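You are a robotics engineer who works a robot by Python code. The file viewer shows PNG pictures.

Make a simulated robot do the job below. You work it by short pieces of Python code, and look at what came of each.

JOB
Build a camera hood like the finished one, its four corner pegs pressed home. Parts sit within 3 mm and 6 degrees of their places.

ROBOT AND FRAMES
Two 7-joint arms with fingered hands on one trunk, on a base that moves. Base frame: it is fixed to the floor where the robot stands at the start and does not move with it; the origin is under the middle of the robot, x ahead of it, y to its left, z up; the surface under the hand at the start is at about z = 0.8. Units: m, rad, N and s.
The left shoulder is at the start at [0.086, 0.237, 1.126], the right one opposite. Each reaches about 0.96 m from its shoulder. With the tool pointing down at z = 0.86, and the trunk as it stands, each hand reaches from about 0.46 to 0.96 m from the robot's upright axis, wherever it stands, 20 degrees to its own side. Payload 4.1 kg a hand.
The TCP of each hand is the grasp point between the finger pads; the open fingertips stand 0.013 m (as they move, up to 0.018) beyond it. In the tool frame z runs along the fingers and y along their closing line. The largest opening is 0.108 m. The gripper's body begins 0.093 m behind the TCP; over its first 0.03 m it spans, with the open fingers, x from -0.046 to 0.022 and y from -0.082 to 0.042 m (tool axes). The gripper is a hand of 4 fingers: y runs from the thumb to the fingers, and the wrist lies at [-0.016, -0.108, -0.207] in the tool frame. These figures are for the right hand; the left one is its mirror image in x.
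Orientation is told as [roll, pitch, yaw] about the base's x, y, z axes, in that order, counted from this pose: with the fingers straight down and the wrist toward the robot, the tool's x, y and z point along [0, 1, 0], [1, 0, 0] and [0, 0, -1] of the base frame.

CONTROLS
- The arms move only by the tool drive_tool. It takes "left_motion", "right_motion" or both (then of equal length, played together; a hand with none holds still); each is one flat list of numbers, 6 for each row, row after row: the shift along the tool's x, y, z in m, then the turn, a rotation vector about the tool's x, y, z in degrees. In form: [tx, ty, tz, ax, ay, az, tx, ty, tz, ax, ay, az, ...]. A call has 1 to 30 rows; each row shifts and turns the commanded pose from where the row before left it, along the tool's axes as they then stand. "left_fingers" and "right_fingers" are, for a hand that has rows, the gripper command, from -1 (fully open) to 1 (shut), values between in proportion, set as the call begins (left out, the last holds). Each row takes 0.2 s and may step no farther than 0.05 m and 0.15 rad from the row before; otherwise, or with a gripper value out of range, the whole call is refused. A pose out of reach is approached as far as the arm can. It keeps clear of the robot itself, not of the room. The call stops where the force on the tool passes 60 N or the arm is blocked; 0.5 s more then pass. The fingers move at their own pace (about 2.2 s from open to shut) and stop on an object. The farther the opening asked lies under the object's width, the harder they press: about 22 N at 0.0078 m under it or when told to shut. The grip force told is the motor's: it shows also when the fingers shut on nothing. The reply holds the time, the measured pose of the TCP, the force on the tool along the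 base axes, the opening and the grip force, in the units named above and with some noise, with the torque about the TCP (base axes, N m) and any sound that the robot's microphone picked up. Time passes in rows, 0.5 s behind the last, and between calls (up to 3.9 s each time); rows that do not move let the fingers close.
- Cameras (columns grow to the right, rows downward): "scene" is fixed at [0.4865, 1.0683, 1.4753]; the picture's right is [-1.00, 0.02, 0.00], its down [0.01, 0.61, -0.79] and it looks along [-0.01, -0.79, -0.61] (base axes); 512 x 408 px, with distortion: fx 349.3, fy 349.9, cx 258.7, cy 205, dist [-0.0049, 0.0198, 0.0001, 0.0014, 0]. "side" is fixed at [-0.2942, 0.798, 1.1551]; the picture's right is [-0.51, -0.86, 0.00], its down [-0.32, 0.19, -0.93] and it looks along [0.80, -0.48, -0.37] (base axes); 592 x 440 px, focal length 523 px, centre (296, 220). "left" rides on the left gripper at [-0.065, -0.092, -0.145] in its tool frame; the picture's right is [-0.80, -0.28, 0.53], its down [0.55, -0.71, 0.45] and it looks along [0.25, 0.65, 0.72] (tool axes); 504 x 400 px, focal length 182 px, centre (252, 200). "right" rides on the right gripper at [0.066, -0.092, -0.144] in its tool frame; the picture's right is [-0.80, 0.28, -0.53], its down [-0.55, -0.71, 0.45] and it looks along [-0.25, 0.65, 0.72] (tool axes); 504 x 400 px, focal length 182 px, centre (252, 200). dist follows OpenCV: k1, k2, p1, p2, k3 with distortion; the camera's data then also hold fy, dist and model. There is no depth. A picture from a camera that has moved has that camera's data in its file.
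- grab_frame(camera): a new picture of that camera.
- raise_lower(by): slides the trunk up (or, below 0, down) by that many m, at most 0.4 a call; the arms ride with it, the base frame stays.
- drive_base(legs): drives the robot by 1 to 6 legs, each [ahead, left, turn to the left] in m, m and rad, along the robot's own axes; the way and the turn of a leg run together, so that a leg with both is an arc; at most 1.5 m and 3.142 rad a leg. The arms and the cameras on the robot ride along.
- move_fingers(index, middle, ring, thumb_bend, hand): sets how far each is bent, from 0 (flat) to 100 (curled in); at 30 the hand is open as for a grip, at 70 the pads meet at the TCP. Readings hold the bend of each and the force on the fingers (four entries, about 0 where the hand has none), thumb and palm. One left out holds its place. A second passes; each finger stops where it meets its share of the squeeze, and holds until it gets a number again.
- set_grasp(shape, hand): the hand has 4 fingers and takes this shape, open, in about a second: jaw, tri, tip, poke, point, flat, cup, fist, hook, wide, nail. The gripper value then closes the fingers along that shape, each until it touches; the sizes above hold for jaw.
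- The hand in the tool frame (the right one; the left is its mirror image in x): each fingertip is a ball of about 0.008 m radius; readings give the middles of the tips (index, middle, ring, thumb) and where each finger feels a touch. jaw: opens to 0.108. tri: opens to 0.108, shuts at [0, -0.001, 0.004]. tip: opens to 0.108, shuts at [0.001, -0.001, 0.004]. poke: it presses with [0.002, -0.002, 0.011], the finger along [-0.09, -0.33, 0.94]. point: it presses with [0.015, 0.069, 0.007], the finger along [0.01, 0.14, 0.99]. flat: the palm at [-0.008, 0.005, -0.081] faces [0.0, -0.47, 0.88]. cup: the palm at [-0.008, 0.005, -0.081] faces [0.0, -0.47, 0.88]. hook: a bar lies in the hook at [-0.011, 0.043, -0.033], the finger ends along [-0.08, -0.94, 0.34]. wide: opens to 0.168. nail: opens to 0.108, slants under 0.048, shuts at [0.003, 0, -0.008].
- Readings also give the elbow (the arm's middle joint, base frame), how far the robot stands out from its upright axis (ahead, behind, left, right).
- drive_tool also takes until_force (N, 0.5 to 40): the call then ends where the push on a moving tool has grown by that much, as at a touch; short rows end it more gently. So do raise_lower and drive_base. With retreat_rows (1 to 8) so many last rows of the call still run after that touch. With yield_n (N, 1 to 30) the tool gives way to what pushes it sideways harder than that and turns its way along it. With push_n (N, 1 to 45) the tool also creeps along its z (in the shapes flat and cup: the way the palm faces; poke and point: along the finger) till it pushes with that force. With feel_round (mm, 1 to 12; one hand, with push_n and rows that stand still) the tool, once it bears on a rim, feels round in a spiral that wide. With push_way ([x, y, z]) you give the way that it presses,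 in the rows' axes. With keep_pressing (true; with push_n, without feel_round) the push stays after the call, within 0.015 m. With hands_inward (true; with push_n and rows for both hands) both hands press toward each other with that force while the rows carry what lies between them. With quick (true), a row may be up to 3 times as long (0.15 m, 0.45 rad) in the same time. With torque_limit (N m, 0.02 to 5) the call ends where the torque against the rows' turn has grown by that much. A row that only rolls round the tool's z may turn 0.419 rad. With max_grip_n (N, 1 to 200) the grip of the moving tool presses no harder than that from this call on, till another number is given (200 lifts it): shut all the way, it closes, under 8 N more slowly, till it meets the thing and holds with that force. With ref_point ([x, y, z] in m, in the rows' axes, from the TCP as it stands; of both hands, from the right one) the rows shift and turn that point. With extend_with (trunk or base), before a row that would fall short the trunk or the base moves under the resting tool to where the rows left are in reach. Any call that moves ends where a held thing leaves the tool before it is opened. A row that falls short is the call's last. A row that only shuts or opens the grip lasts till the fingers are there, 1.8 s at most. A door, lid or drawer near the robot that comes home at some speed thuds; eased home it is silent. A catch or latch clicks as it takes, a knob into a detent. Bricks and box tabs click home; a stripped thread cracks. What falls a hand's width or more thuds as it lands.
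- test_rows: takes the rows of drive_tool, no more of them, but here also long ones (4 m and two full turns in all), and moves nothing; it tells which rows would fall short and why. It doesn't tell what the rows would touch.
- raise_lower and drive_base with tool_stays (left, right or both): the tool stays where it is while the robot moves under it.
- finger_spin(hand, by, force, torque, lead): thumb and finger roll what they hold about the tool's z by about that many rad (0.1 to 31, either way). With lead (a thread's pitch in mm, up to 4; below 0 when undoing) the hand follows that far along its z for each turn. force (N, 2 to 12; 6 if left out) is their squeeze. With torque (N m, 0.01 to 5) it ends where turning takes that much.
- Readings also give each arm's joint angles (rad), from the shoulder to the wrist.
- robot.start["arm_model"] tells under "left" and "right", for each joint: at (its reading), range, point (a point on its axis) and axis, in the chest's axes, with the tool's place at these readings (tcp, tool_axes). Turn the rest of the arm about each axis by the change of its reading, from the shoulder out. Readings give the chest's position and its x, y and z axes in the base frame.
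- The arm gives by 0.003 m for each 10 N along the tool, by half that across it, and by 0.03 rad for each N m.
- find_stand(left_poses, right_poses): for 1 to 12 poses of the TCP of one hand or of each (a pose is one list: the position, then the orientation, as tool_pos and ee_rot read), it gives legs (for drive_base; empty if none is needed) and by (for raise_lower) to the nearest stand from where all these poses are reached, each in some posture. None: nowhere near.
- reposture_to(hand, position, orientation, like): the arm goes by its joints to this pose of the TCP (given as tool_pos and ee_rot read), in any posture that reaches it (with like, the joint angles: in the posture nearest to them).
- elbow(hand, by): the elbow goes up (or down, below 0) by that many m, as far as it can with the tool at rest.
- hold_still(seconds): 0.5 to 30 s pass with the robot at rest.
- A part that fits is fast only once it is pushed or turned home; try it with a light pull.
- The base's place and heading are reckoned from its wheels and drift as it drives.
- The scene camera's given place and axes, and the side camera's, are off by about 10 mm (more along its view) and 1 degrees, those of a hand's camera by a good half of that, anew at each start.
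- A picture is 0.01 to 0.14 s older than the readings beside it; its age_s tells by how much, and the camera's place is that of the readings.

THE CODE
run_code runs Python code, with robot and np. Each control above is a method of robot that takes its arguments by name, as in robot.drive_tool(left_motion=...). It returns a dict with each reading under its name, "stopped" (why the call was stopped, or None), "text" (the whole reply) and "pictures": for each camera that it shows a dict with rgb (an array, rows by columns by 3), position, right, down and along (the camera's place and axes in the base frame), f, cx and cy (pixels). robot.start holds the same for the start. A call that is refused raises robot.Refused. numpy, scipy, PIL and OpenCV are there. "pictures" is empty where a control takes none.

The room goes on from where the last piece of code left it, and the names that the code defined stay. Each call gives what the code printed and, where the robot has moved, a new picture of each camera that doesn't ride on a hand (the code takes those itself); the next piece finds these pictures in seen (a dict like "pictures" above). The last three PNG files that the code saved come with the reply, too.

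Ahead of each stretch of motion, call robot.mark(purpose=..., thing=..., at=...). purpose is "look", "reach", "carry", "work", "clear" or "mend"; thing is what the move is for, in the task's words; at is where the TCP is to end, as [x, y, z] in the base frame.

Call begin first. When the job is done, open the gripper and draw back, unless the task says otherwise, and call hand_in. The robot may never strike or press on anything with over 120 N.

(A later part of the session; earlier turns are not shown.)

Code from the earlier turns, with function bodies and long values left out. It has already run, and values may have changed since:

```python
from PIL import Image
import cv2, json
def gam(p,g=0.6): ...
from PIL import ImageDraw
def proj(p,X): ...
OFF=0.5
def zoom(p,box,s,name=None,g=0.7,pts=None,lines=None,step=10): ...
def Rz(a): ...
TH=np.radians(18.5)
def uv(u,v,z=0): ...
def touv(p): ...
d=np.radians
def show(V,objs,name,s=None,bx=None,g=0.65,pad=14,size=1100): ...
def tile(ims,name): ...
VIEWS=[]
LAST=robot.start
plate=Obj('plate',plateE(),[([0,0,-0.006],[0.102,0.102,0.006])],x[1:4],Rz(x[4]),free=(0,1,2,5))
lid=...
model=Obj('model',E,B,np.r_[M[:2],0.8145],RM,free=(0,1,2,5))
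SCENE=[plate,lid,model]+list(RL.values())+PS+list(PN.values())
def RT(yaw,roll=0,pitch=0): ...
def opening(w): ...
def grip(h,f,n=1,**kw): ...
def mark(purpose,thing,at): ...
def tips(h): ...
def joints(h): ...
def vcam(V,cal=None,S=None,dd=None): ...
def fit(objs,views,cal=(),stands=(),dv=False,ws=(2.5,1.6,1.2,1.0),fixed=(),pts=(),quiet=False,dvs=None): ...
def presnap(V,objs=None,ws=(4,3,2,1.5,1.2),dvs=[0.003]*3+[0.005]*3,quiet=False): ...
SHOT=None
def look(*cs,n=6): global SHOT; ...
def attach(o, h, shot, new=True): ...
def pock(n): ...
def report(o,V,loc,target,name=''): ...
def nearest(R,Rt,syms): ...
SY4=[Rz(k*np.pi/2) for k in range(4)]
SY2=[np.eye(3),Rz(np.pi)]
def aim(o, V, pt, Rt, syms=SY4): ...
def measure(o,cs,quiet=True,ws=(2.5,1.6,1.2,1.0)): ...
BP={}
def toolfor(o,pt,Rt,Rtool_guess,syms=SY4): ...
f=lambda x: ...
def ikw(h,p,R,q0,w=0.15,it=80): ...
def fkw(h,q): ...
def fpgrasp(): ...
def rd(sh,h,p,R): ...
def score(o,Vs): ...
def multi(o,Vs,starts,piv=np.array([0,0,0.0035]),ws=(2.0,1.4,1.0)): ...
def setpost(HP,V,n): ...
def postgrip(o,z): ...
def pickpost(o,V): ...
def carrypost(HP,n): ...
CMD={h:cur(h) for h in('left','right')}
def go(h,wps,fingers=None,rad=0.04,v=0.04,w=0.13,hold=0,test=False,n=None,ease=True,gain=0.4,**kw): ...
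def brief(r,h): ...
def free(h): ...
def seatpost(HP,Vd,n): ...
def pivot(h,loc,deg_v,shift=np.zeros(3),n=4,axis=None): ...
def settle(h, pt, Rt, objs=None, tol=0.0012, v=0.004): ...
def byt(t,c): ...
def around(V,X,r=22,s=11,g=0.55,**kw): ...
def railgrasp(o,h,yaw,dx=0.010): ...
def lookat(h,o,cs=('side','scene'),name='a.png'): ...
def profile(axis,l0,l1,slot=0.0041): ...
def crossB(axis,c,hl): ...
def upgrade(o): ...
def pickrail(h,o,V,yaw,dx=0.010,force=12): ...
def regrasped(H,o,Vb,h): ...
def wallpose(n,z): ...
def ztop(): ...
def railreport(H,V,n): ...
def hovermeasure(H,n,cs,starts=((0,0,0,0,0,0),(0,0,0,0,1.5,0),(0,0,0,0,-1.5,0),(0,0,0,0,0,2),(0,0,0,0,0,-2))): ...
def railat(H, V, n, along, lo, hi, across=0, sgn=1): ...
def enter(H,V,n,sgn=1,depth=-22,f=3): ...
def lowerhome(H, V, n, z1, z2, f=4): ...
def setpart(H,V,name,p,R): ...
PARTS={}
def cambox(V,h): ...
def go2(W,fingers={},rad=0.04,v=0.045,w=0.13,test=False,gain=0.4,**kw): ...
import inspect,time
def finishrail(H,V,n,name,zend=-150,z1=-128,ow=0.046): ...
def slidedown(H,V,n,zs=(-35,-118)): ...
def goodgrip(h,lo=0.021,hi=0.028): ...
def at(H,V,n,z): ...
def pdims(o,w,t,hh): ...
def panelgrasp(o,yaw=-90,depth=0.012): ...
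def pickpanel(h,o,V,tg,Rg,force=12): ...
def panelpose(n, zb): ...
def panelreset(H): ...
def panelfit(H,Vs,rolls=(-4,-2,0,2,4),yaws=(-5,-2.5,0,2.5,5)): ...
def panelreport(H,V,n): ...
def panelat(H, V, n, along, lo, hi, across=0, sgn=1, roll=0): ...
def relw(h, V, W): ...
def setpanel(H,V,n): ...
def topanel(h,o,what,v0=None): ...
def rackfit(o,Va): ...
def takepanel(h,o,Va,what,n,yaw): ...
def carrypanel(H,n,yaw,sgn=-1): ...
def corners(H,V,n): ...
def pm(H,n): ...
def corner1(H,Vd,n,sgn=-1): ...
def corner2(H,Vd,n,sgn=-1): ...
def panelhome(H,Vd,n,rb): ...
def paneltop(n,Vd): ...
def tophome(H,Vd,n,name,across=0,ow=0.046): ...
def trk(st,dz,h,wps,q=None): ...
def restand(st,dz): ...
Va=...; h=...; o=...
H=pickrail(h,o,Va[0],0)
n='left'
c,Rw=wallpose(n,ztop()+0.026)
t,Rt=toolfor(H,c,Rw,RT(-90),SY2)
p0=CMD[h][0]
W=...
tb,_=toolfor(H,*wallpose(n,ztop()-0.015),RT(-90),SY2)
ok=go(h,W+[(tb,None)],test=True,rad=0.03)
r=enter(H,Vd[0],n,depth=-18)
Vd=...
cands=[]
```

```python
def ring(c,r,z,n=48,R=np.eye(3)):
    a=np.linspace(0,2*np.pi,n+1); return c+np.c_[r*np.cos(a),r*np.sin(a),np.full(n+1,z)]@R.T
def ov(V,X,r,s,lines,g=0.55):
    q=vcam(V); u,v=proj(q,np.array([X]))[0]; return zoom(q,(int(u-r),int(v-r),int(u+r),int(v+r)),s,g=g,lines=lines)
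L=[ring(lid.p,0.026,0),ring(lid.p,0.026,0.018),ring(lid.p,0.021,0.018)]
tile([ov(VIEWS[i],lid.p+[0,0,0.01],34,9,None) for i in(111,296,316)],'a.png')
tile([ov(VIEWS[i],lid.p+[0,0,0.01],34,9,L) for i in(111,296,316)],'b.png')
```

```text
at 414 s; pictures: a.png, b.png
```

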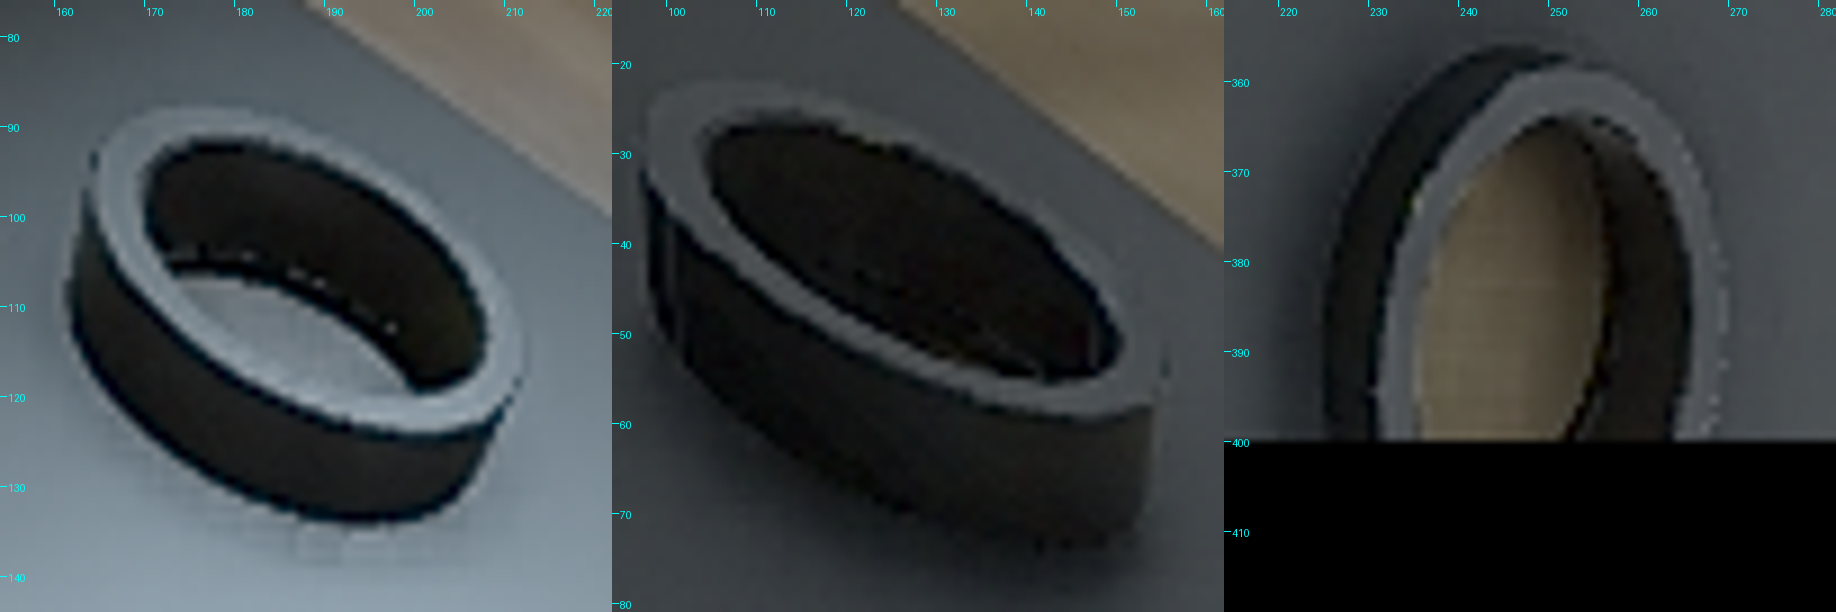

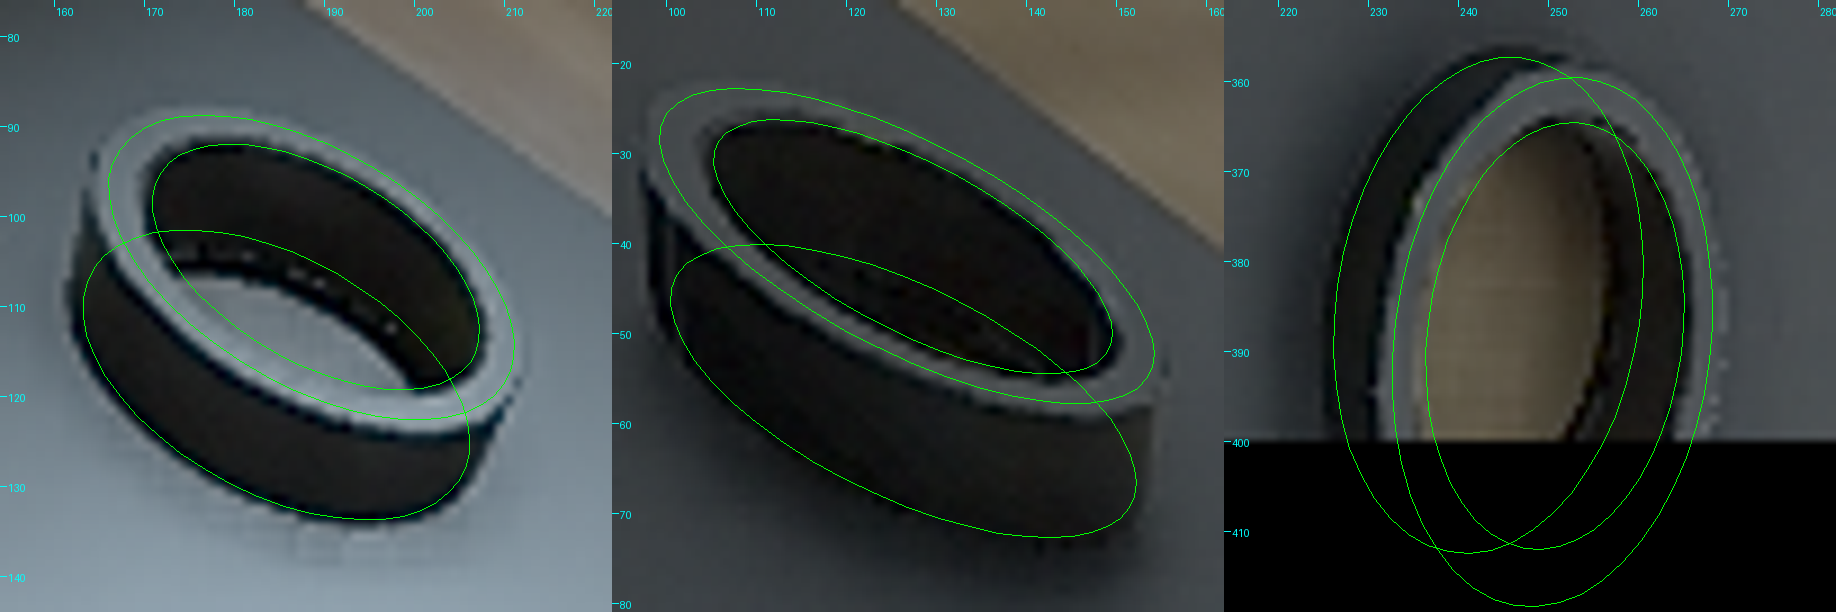

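```python
def segs(P): return [[P[i],P[i+1]] for i in range(len(P)-1)]
E0=lid.E.copy()
lid.E=np.concatenate([E0,np.array(segs(ring(np.zeros(3),0.022,0.018,16)))]); lid.B=[lid.B[0],(np.array([0,0,0.0085]),np.array([0.021,0.021,0.0085]))]
o=lid; Rg=RT(-15); tg=o.p+[0,0,0.016]-Rg@[0,0.0003,0]; p0=CMD[h][0]
W=[(np.r_[p0[:2],1.035],None),(uv(.47,.02,1.035),RT(-70)),(uv(.64,-.21,.97),Rg),(tg+[0,0,0.075],Rg),(tg+[0,0,0.032],Rg)]
if go(h,W+[(tg,None)],test=True,rad=0.03):
    mark('reach','lid',tg)
    r=go(h,W,fingers=opening(0.074),v=0.04,rad=0.03); print(r['stopped']); joints(h); tips(h)
    Va=look(h,'side','scene'); presnap(Va[0],quiet=True)
    o.sig=(0.002,0.002,0.0005,0.1,0.1,0.05)
    fit([o],Va,dv=True,fixed=[x for x in SCENE if x is not o and not x.hand],ws=(2,1.4,1))
    show(Va[0],[o],'a.png',pad=20); print(np.round(touv(SHOT.pose(h)[0]-o.p)*1000,1))
```

```text
t419.4 right uvz [ 692.5 -250.3  851.2] rpy [ -0.17   0.06 -14.97] F [-0.4 -0.4 -0.4] T [-0.02  0.02 -0.01] open 75.3 grip 0.1
   lag [-1.   0.2 -1.4] [-0.15  0.1   0.03]
None
right q [ 1.766  1.513 -2.108  1.689 -1.941  0.752 -1.883] marg [1.2  1.05 0.46 0.82 0.92 1.26 1.12] elbow [ 0.355 -0.401  1.24 ] chest [-0.0402, 0.0773, 1.0975] [-0.0437, 0.0776, 0.553]
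[[9.3, 45.4, 4.2], [-10.3, 45.0, 4.8], [-26.9, -6.9, -60.1], [-5.3, -45.0, 2.6]] [0.0, 0.1, 0.1, 0.0, 0.1, 0.0] [42.0, 43.0, 95.0, 42.0]
rms px 0.39 n 4306
lid     uvz [ 693.5 -250.8  804.8] rpy [0.   0.   5.13] sd [0.5  0.73 0.4  2.  ]
 dl 419.4 right [ 2.  -0.5 -0.9] [ 0.2 -0.   0.1] sd [0.5 0.7 0.4 1.3 1.4 1.5]
[ 1.  -0.1 45.5]
at 419 s; pictures: scene, side, a.png
```

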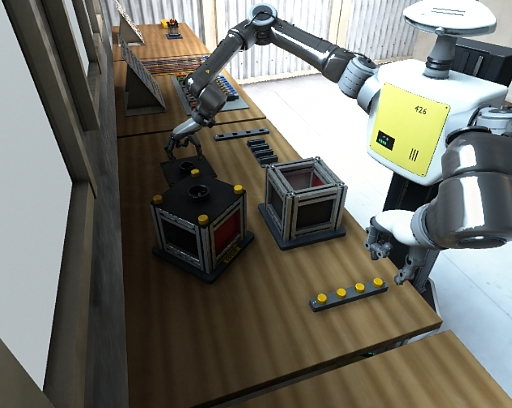

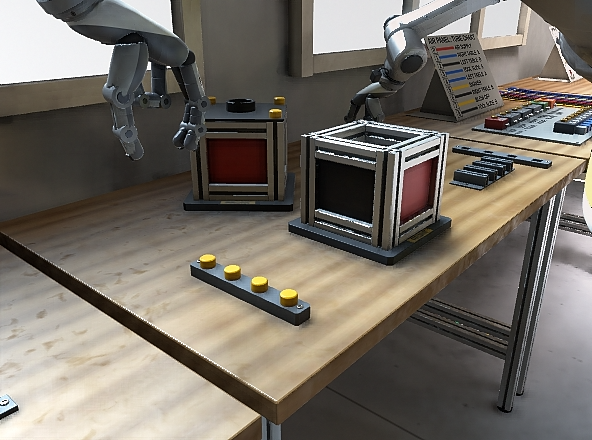

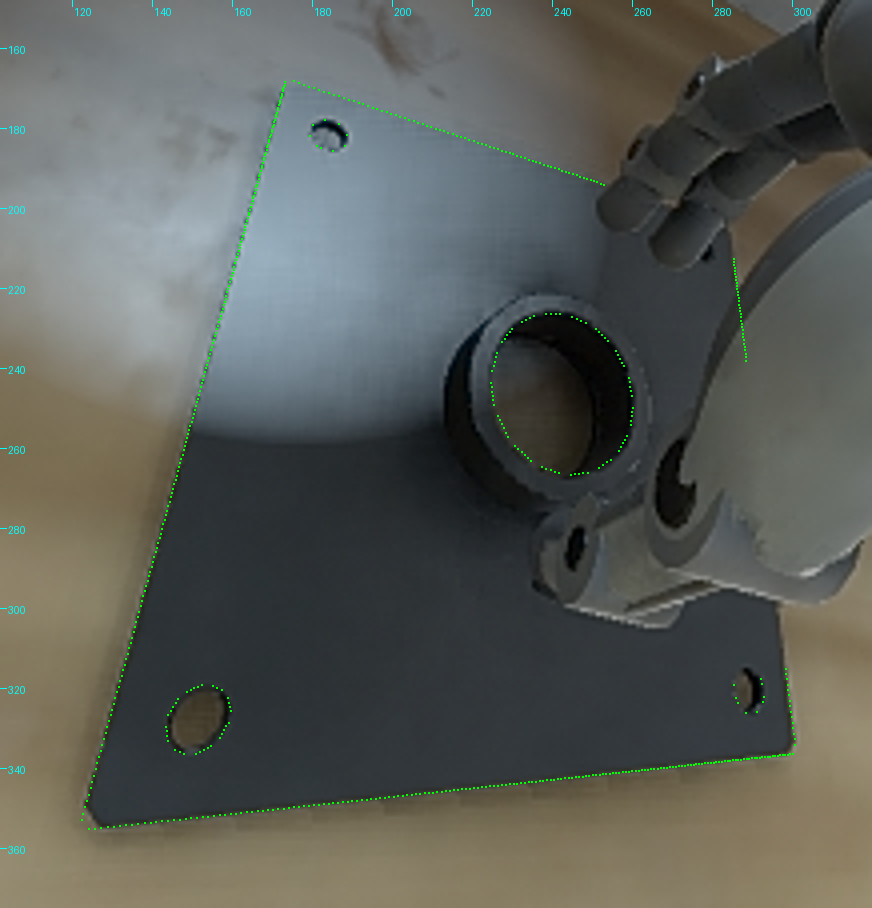

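```python
tg=o.p+[0,0,0.0158]-Rg@[-0.0015,0.0,0]; t,R=rd(Va[0]['shot'],h,tg,Rg)
go(h,[(t+[0,0,0.012],R),(t+[0,0,0.0008],None)],v=0.011,rad=0.006)
prev=SHOT; V2=look(h)[0]; SHOT.dl[h]=prev.dl[h].copy(); presnap(V2,quiet=True,ws=(2.5,1.6,1.2),dvs=[0.002]*6)
t,R=SHOT.pose(h); e=tg-t; print('true err',np.round(touv(e)*1000,1))
if abs(e[2])>0.0016 or np.linalg.norm(e)>0.003: go(h,[(CMD[h][0]+e,CMD[h][1])],v=0.004)
grip(h,1.0,max_grip_n=18); tips(h); print(LAST.get(h+'_touch'))
prev=SHOT; Vb=look(h); SHOT.dl[h]=prev.dl[h].copy(); presnap(Vb[0],quiet=True,dvs=[0.002]*6,ws=(3,2,1.4))
H=attach(o,h,SHOT); H.sig=(0.002,0.002,0.001,0.02,0.02,0.05); Vb[0]['objs']=list(SCENE); fit([H],Vb,ws=(3,2,1.4,1)); show(Vb[0],[H],'a.png',pad=20)
```

```text
t420.7 right uvz [ 690.7 -248.9  821.2] rpy [ -0.17   0.06 -14.97] F [-0.3 -1.   0.4] T [ 0.02  0.05 -0.03] open 75.3 grip 0.0
   lag [-1.3 -0.2 -1.1] [-0.14  0.1   0.04]
true err [ 0.8  1.2 -0.2]
t422.6 right uvz [ 690.6 -248.9  821. ] rpy [ -0.17   0.06 -14.97] F [-0.2 -0.3  0.2] T [ 0.02  0.   -0.01] open 47.5 grip 17.9
[[10.1, 30.3, 3.2], [-9.4, 31.8, 5.2], [-26.9, -6.5, -64.6], [-3.0, -33.9, 3.6]] [8.3, 7.9, 0.1, 0.1, 17.7, 0.0] [53.0, 52.0, 98.0, 54.0]
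[[0.0085, 0.0264, 0.0044], [-0.0085, 0.0266, 0.0041], None, [-0.0031, -0.0279, 0.0029]]
rms px 0.37 n 319
lid in hand [ 0. -1. 16.] sd [0.13 0.09 0.18 5.55 2.8  1.38]
at 423 s; pictures: scene, side, a.png
```

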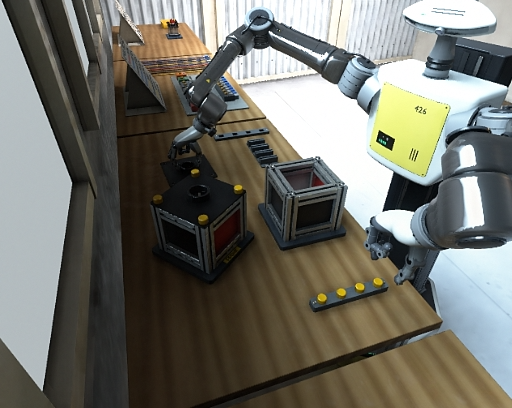

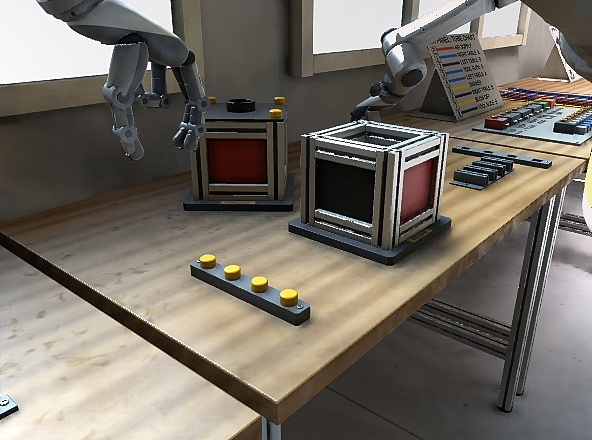

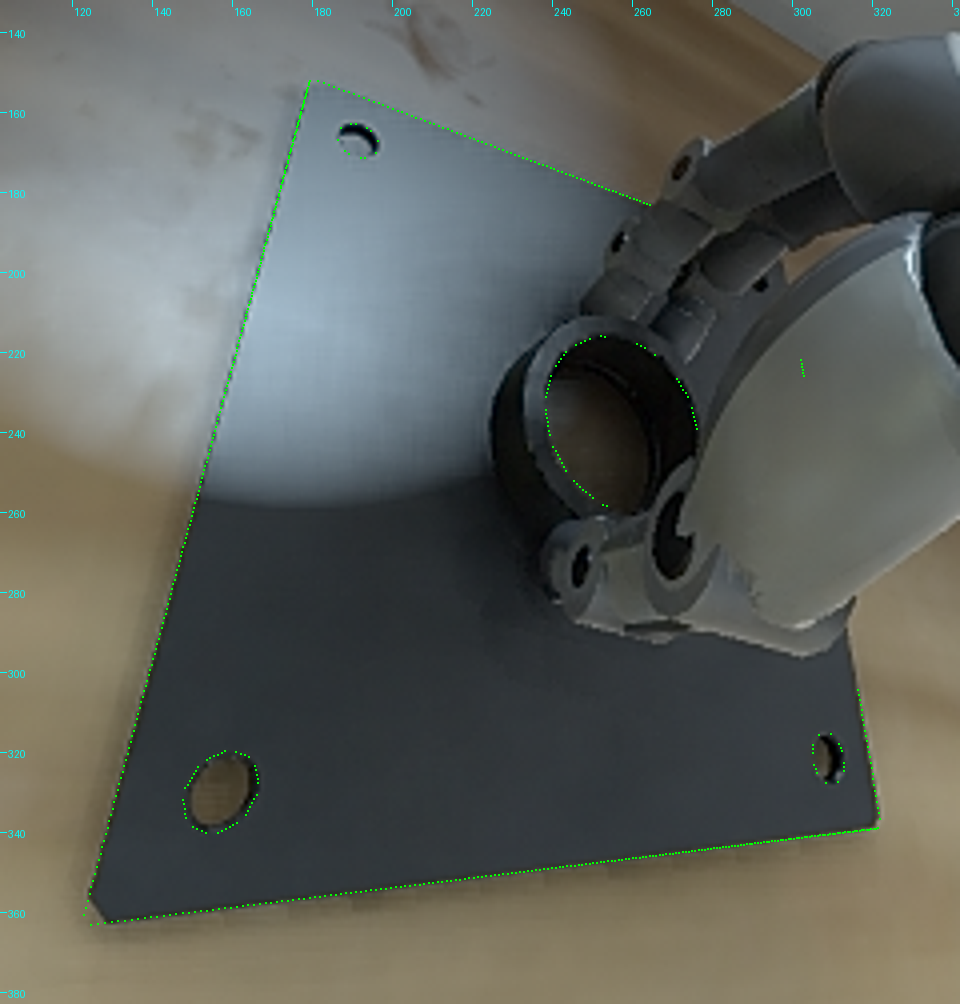

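```python
Vq=look('left','side','scene'); presnap(Vq[0],quiet=True)
B4=list(BP.values()); print([(x.name,x.free,x.sig,np.round(touv(x.p)*1000,1)) for x in B4])
old=[(x.p.copy(),x.R.copy()) for x in B4]
fit(B4,Vq,dv=True,fixed=[x for x in SCENE if x not in B4 and not x.hand],ws=(1.6,1.2,1))
print([np.round(touv(x.p-pock(x.name))[:2]*1000,1) for x in B4])
cH=np.mean([x.p for x in B4],0); RH=plate.R.copy(); print(touv(cH),touv(plate.p))
t,Rt=toolfor(H,cH+[0,0,0.004+0.014],RH,RT(-20),SY4); p0=CMD[h][0]
W=[(p0+[0,0,0.08],None),(uv(.62,-.19,1.04),None),(uv(.46,.07,1.045),Rt),(t+[0,0,0.025],Rt),(t,Rt)]
ok=go(h,W+[(t-[0,0,0.018],None)],test=True,rad=0.04); print(ok)
if ok:
    mark('carry','lid',t-[0,0,0.014])
    go(h,W,v=0.035,rad=0.04); joints(h); tips(h)
    Vd=look(h,'side','scene','left'); presnap(Vd[0],quiet=True); presnap(Vd[3],quiet=True)
    H.sig=(0.001,0.001,0.001,0.04,0.04,0.03)
    multi(H,Vd[:3],[(0,0,0,a,b,0) for a in(-1.5,0,1.5) for b in(-1.5,0,1.5)])
    fit([H],Vd,dv=True,fixed=[x for x in SCENE if not x.hand],ws=(1.6,1.2,1.0)); report(H,Vd[0],[0,0,-0.004],cH,'lid')
    show(Vd[0],SCENE,'a.png',s=3,bx=(60,60,420,400)); tile([show(Vd[1],SCENE,None,s=6,bx=(290,85,460,200)),show(Vd[2],SCENE,None,s=8,bx=(255,135,360,225))],'b.png')
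```

```text
[('BL', [0, 1, 2, 3, 4, 5], (0.0015, 0.0015, 0.0008, 0.01, 0.01, 0.02), array([488.5, 210.5, 964.9])), ('BR', [0, 1, 2, 3, 4, 5], (0.0015, 0.0015, 0.0008, 0.01, 0.01, 0.02), array([489.6,  69.8, 965.2])), ('FL', [0, 1, 2, 3, 4, 5], (0.0015, 0.0015, 0.0008, 0.01, 0.01, 0.02), array([348.1, 209.5, 965.3])), ('FR', [0, 1, 2, 3, 4, 5], (0.0015, 0.0015, 0.0008, 0.01, 0.01, 0.02), array([349.2,  69.1, 965.7]))]
rms px 0.43 n 4717
BL      uvz [489.  210.5 965.2] rpy [-0.34  0.19  0.79] sd [ 0.35  0.39  0.28  4.36  4.04 13.06]
BR      uvz [489.9  69.9 965.3] rpy [-0.11  0.39  0.26] sd [ 0.49  0.97  0.33  8.77  5.64 16.84]
FL      uvz [348.3 209.7 964.7] rpy [-0.29 -0.01  0.69] sd [ 0.36  0.39  0.31  4.48  4.12 12.38]
FR      uvz [349.   69.2 965.2] rpy [0.09 0.08 0.42] sd [ 0.5   0.55  0.31  6.59  6.26 13.13]
 dl 422.6 left [-3.9  1.2  1.2] [ 0.4  0.3 -2.3] sd [0.5 0.6 0.6 1.2 1.3 1.3]
[array([0. , 0.3]), array([ 0.3, -0.4]), array([-0.7,  0. ]), array([-0.6, -0.4])]
[0.4191 0.1398 0.9651] [0.4193 0.1399 0.8155]
True
t428.1 right uvz [ 420.6  140.4 1000.1] rpy [  0.     0.4  -19.72] F [ 0.3 -0.5 -2.5] T [-0.01 -0.03  0.  ] open 46.3 grip 18.3
   lag [0.5 1.  1. ] [-0.03  0.02  0.08]
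right q [ 2.271  0.721 -1.772  2.129 -1.494  1.449 -0.82 ] marg [0.7  1.12 0.79 0.38 1.37 0.56 2.18] elbow [ 0.408 -0.107  1.386] chest [-0.0408, 0.0795, 1.0978] [-0.0437, 0.0776, 0.553]
[[10.1, 30.3, 3.2], [-9.3, 30.8, 4.5], [-27.1, -5.4, -71.1], [-3.0, -33.9, 3.6]] [9.7, 9.9, 0.0, 0.0, 17.5, 0.0] [53.0, 52.0, 100.0, 55.0]
scores [np.float64(151.3), np.float64(172.2), np.float64(173.6), np.float64(158.2), np.float64(183.2), np.float64(185.4), np.float64(145.7), np.float64(186.2), np.float64(198.4)]
in hand [ 0.3 -1.  15.8] turned [ 0.49  1.36 -0.31]
rms px 0.43 n 5520
lid in hand [ 0.2 -1.1 16.1] sd [0.11 0.08 0.16 1.89 1.48 1.18]
 dl 428.1 right [-0.   0.2  0.2] [ 0.5  1.3 -2.4] sd [0.2 0.2 0.2 0.9 0.9 0.5]
 dl 428.1 left [-2.9  0.5 -1. ] [ 0.8  0.3 -1.5] sd [0.5 0.6 0.5 1.3 1.3 1.3]
lid off uvz [ 0.42  1.51 15.19] rpy [1.46 0.   0.49]
at 428 s; pictures: scene, side, a.png, b.png
```

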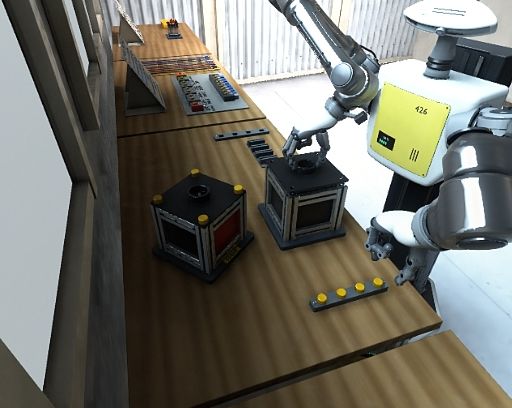

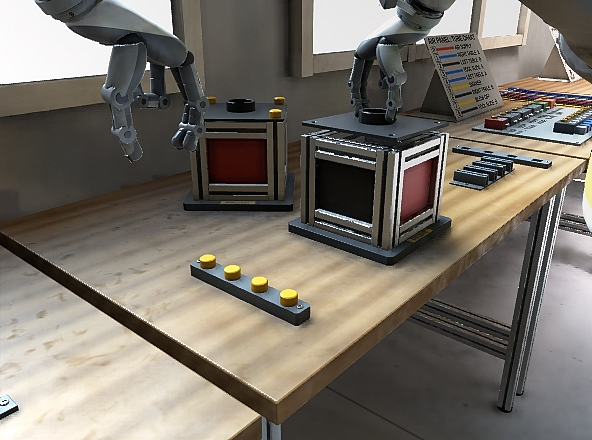

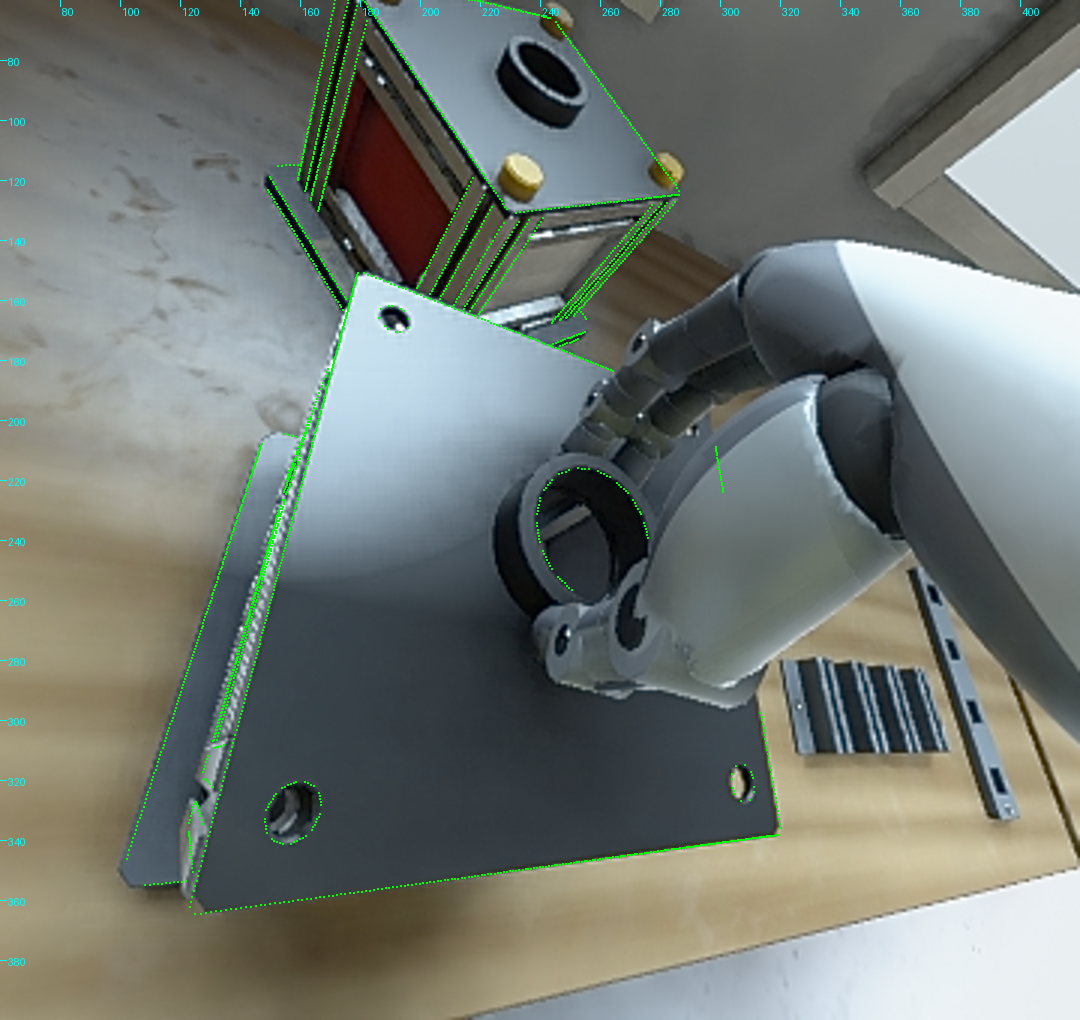

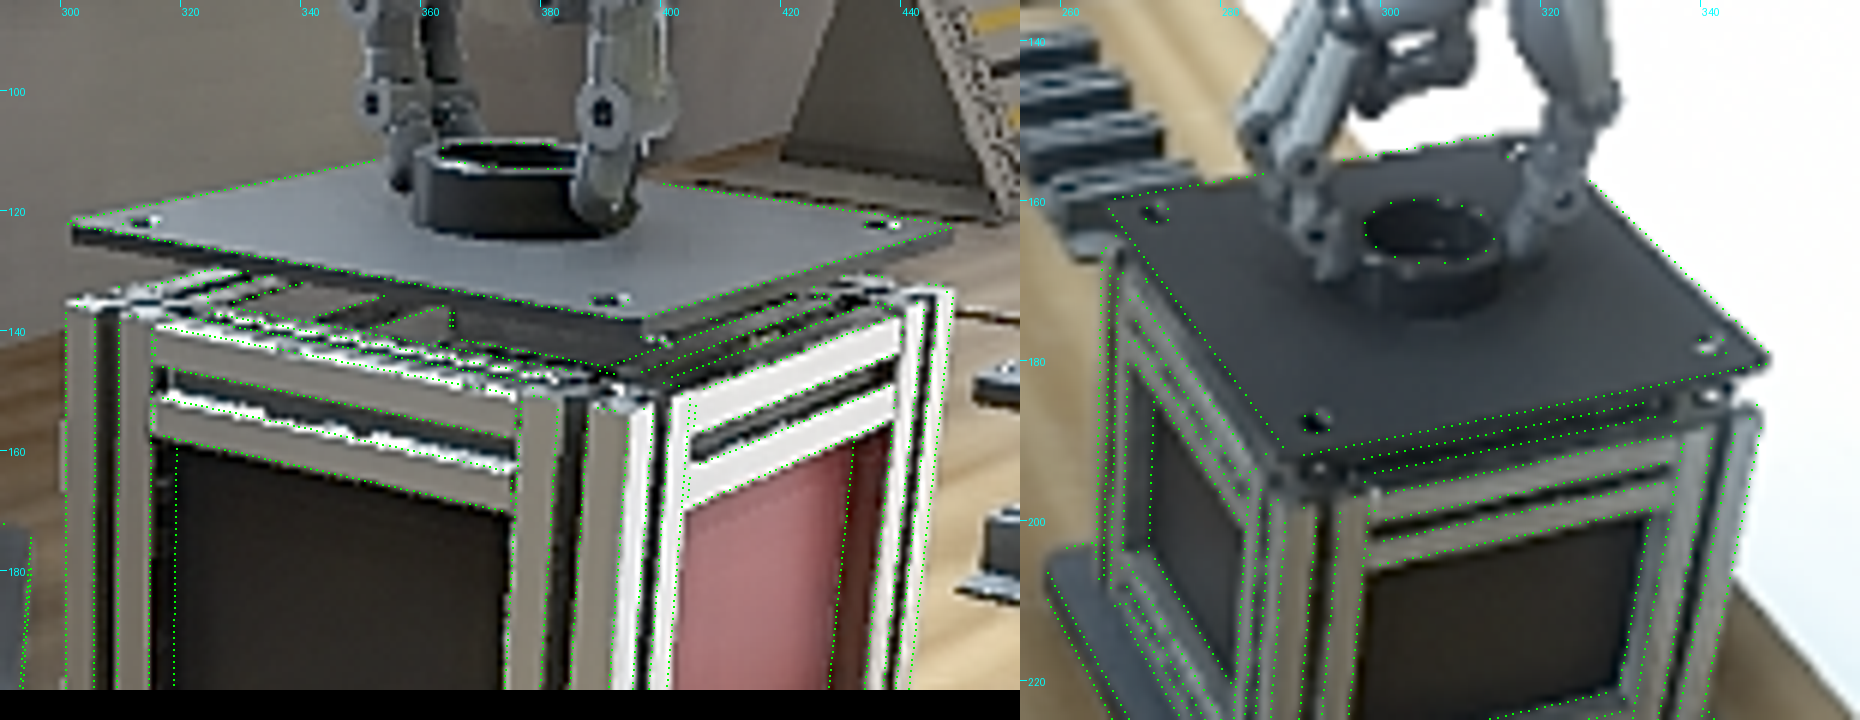

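```python
def lidlook(H,tag=''):
    prev=SHOT; Vd=look(h,'side','scene','left'); SHOT.dl[h]=prev.dl[h].copy(); SHOT.dl['left']=prev.dl['left'].copy()
    presnap(Vd[0],quiet=True)
    fit([H],Vd,dv=True,fixed=[x for x in SCENE if not x.hand],ws=(2,1.4,1.0)); report(H,Vd[0],[0,0,-0.005],cH,'lid')
    p,R=H.world(Vd[0]); ims=[]
    for k in('FL','BL','FR'):
        b=BP[k].p; ims.append(ov(Vd[0],b+[0,0,0.005],16,18,[ring(b,0.004,0)],g=0.6))
    tile(ims,'a.png'); tile([show(Vd[1],SCENE,None,s=6,bx=(290,95,460,200)),show(Vd[2],SCENE,None,s=8,bx=(255,140,360,225))],'b.png'); return Vd
V=Vd[0]
go(h,[aim(H,V,cH+[0,0,0.005+z],RH) for z in(0.007,0.003)],v=0.004,w=0.02,rad=0.002,until_force=3)
Vd=lidlook(H)
```

```text
t429.6 right uvz [422.7 139.2 987.6] rpy [ -1.09   0.06 -19.72] F [ 0.8 -0.7 -2.5] T [0.   0.01 0.  ] open 45.6 grip 17.9
   lag [ 2.5 -0.2 -1.3] [0.32 0.06 0.25]
rms px 0.43 n 5475
lid in hand [ 0.5 -1.3 16.2] sd [0.12 0.09 0.16 1.92 1.38 1.25]
 dl 429.6 right [-1.8 -1.4  0.1] [-2.5  0.2  1.1] sd [0.1 0.1 0.2 0.7 0.8 0.4]
 dl 429.6 left [-2.9  0.6 -1.1] [ 0.8 -0.1 -1.5] sd [0.6 0.6 0.6 1.3 1.3 1.3]
lid off uvz [ 0.68 -1.5   1.4 ] rpy [-0.43  0.24  1.14]
at 430 s; pictures: scene, side, a.png, b.png
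```

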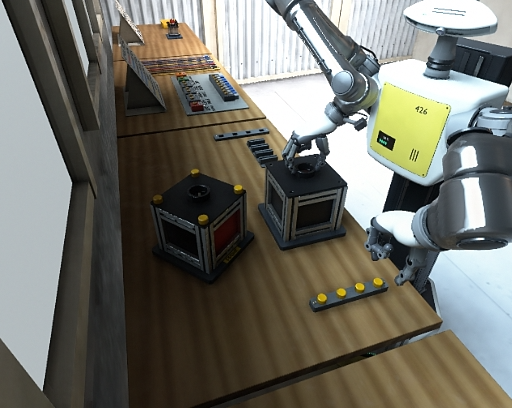

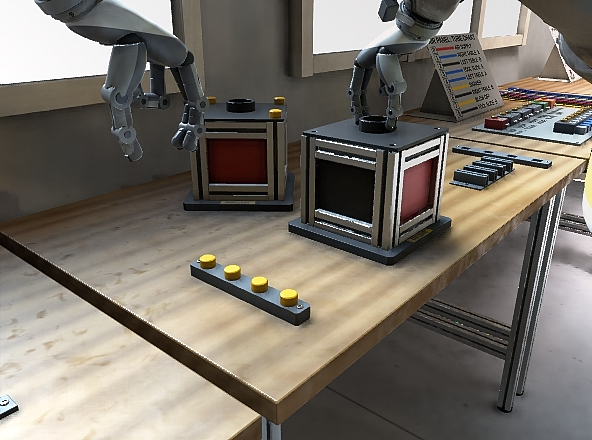

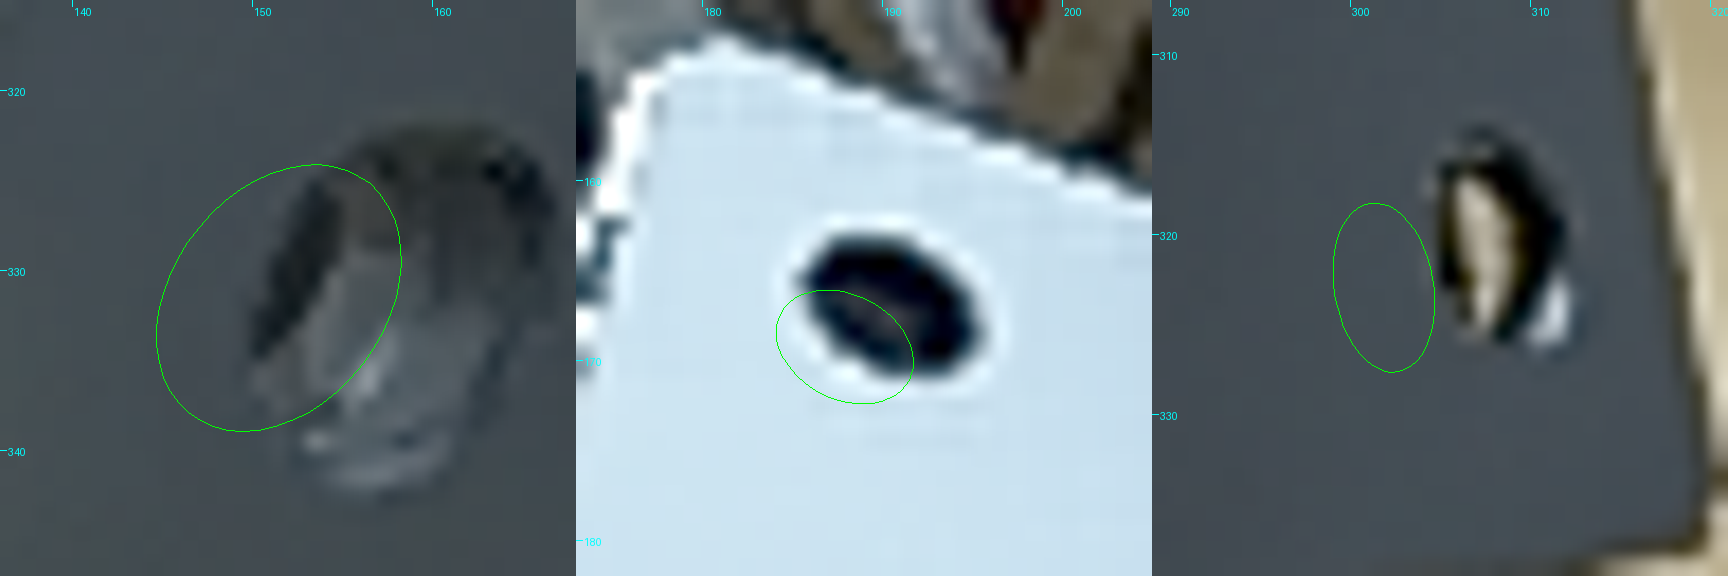

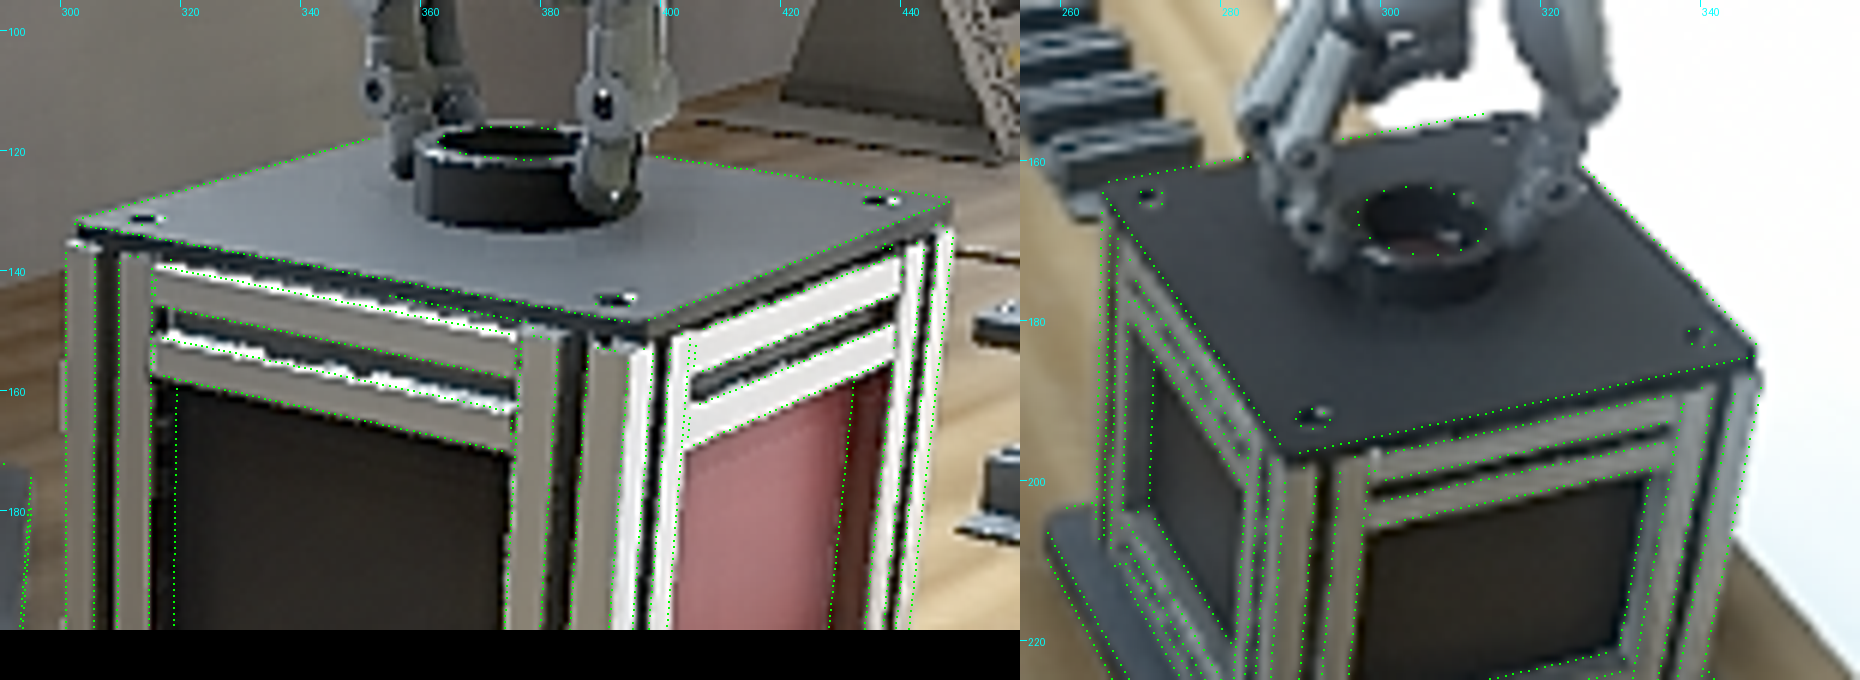

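```python
RH=Rz(TH+d(0.4)); V=Vd[0]
go(h,relw(h,V,[aim(H,V,cH+[0,0,0.005+0.0013],RH)]),v=0.002,w=0.012,until_force=3)
Vd=lidlook(H)
```

```text
t430.5 right uvz [420.3 138.5 990.7] rpy [ -0.74   0.06 -20.47] F [-0.7 -0.3 -2.4] T [-0.02 -0.02 -0.04] open 45.6 grip 18.1
   lag [-0.1 -2.1  2.4] [0.09 0.14 0.14]
rms px 0.43 n 5511
lid in hand [ 0.6 -1.3 16.2] sd [0.12 0.09 0.16 1.9  1.43 1.28]
 dl 430.5 right [-0.5 -0.4 -1.6] [-2.2 -0.   0.2] sd [0.1 0.1 0.2 0.7 0.8 0.4]
 dl 430.5 left [-3.   0.7 -0.9] [ 0.8  0.  -1.5] sd [0.6 0.6 0.6 1.3 1.3 1.3]
lid off uvz [-0.41 -0.99  2.79] rpy [-0.04  0.14  0.38]
at 430 s; pictures: scene, side, a.png, b.png
```

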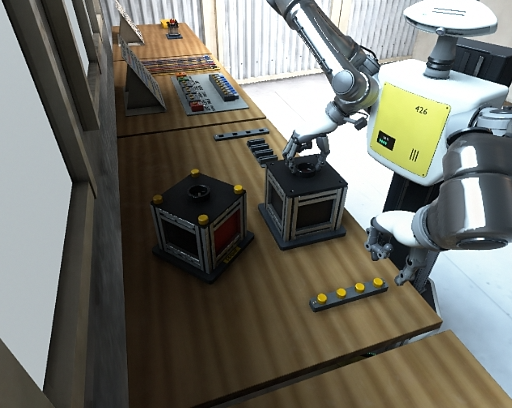

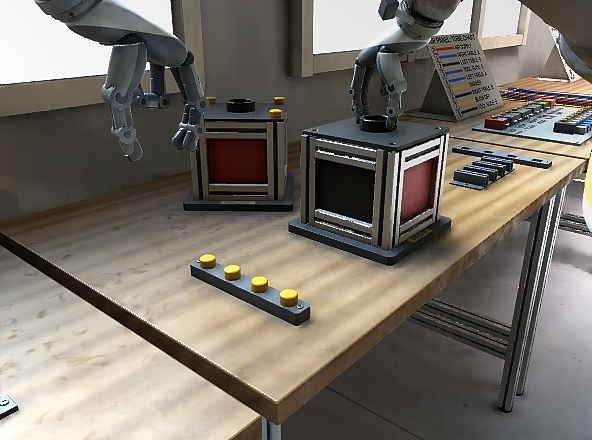

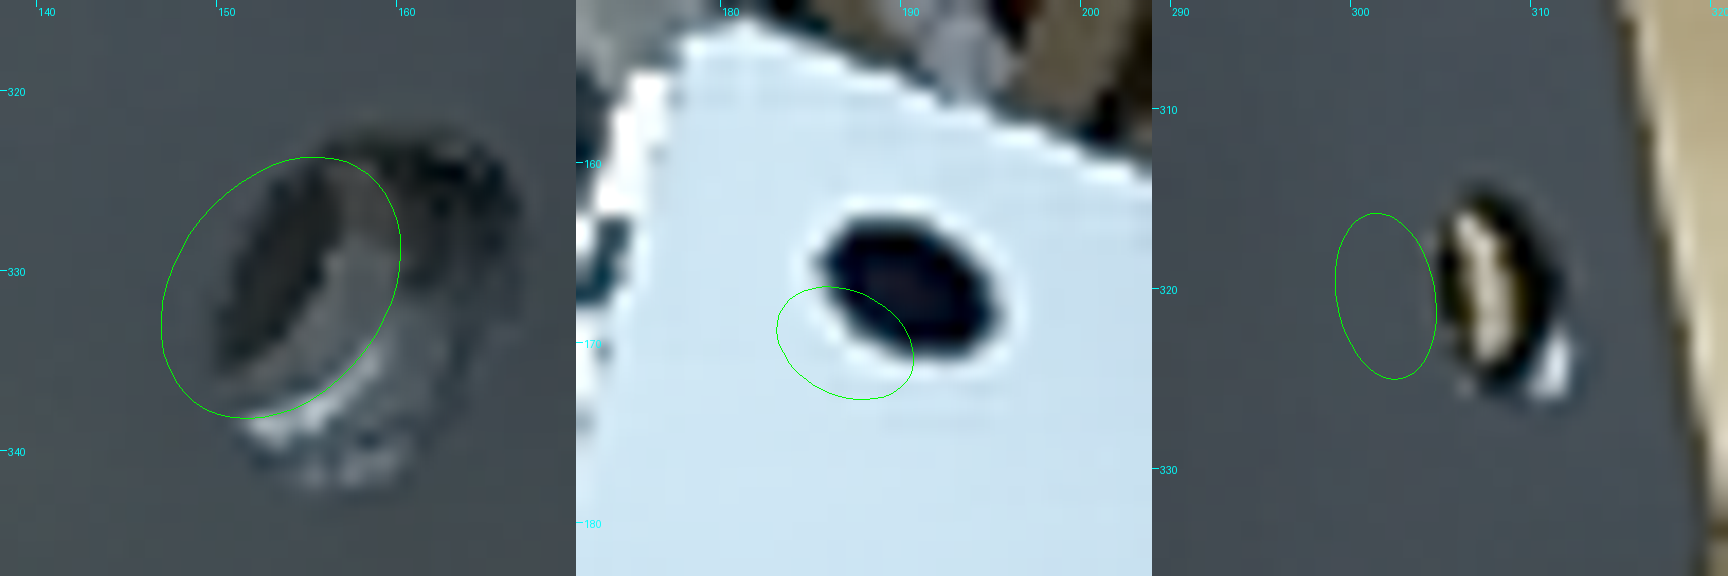

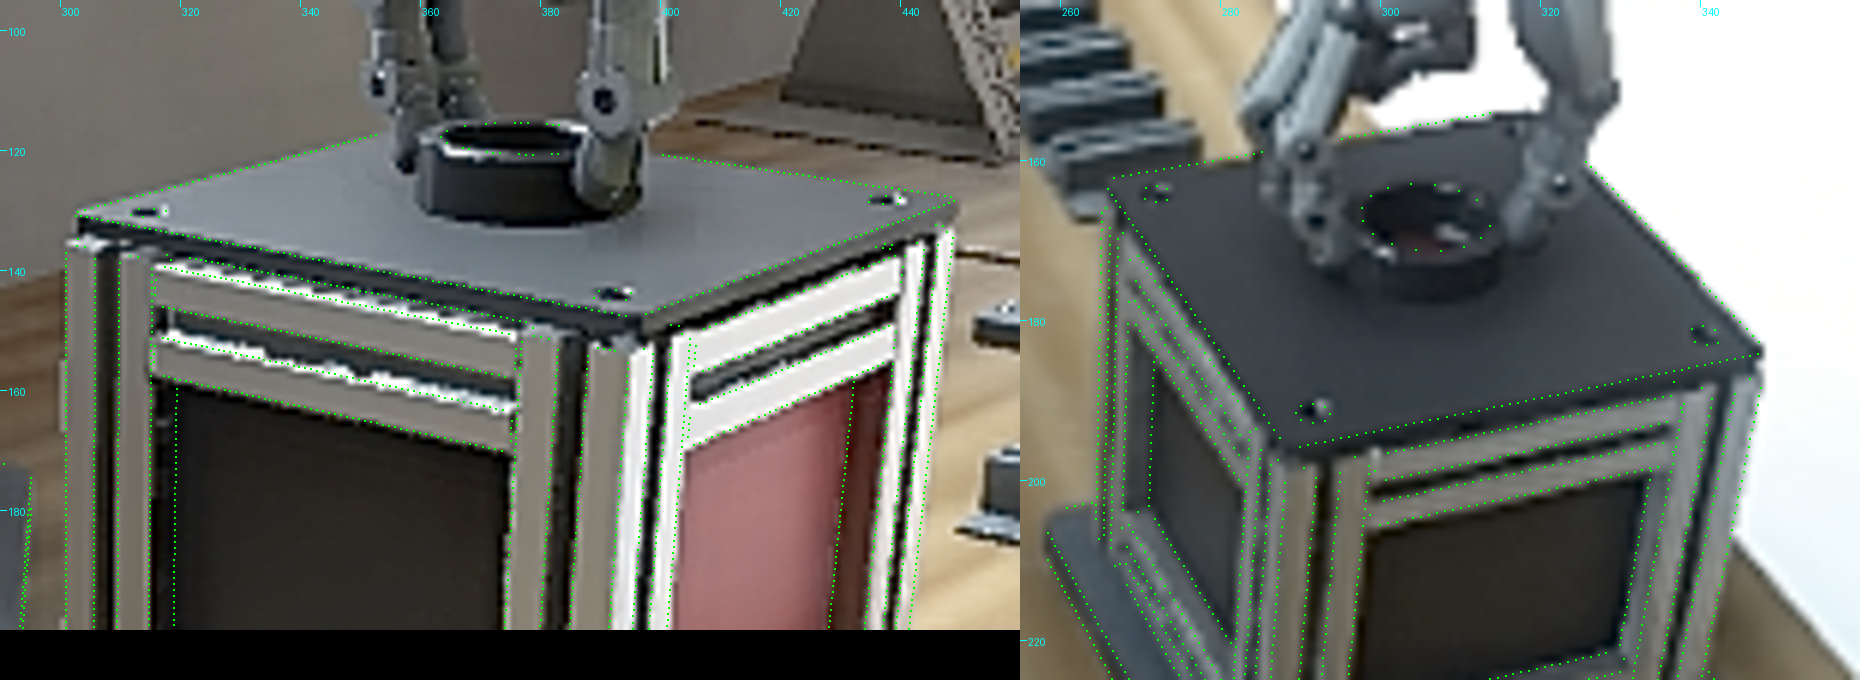

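```python
def rect(V,c,r=0.02,res=0.00008,g=0.55,circles=(),lo=None):
    # top view on the plane through c; up = +u, left = +v
    q=vcam(V); a=np.arange(r,-r,-res)-res/2; A,B=np.meshgrid(a,a,indexing='ij')
    X=c+A[...,None]*uv(1,0,0)+B[...,None]*uv(0,1,0); U=proj(q,X)-OFF
    im=cv2.remap(gam(q,g),U[...,0].astype(np.float32),U[...,1].astype(np.float32),cv2.INTER_CUBIC).astype(float)
    if lo: l,hh=np.percentile(im,[0.5,lo]); im=(im-l)/(hh-l)*255
    im=Image.fromarray(np.clip(im,0,255).astype(np.uint8)); dr=ImageDraw.Draw(im)
    for P,col in circles:
        P=np.array(P); P=q['position']+(P-q['position'])*((c[2]-q['position'][2])/(P[:,2]-q['position'][2]))[:,None]
        e=np.array([touv(x-c) for x in P]); dr.line([((r-x[1])/res,(r-x[0])/res) for x in e],fill=col)
    for k in range(-int(r*1000),int(r*1000)+1,2):
        x=(r-k/1000)/res; dr.line([x,0,x,8 if k else 16],fill=(0,255,255)); dr.line([0,x,8 if k else 16,x],fill=(0,255,255))
    return im
p,R=H.world(Vd[0]); b=BP['FL'].p; hc=p+R@nearest(np.eye(3),np.eye(3),[np.eye(3)])@[0,0,0]
hs=[p+R@[a*.07,b_*.07,0] for a in(-1,1) for b_ in(-1,1)]; hc=min(hs,key=lambda x:np.linalg.norm(x-b))
C=[(ring(hc,0.0056,0),(0,255,0)),(ring(hc,0.0056,-0.005),(255,255,0)),(ring(b,0.0036,0),(255,0,255))]
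i1=rect(Vd[0],b,0.012,0.00004,circles=C,lo=99.5); i2=rect(Vd[0],b,0.012,0.00004,lo=99.5)
tile([i1,i2],'a.png')
ims=[]
for t_,k in((345.5,'FL'),(243.5,'FL'),(413.0,'BL'),(327.2,'BL')):
    V_=[V for V in VIEWS if abs(V['shot'].r['t']-t_)<0.06 and V['cam']=='right'][-1]; ims.append(rect(V_,BP[k].p,0.019,0.00008,circles=[(ring(BP[k].p,0.004,0),(255,0,255))]))
tile(ims,'b.png')
```

```text
at 430 s; pictures: a.png, b.png
```

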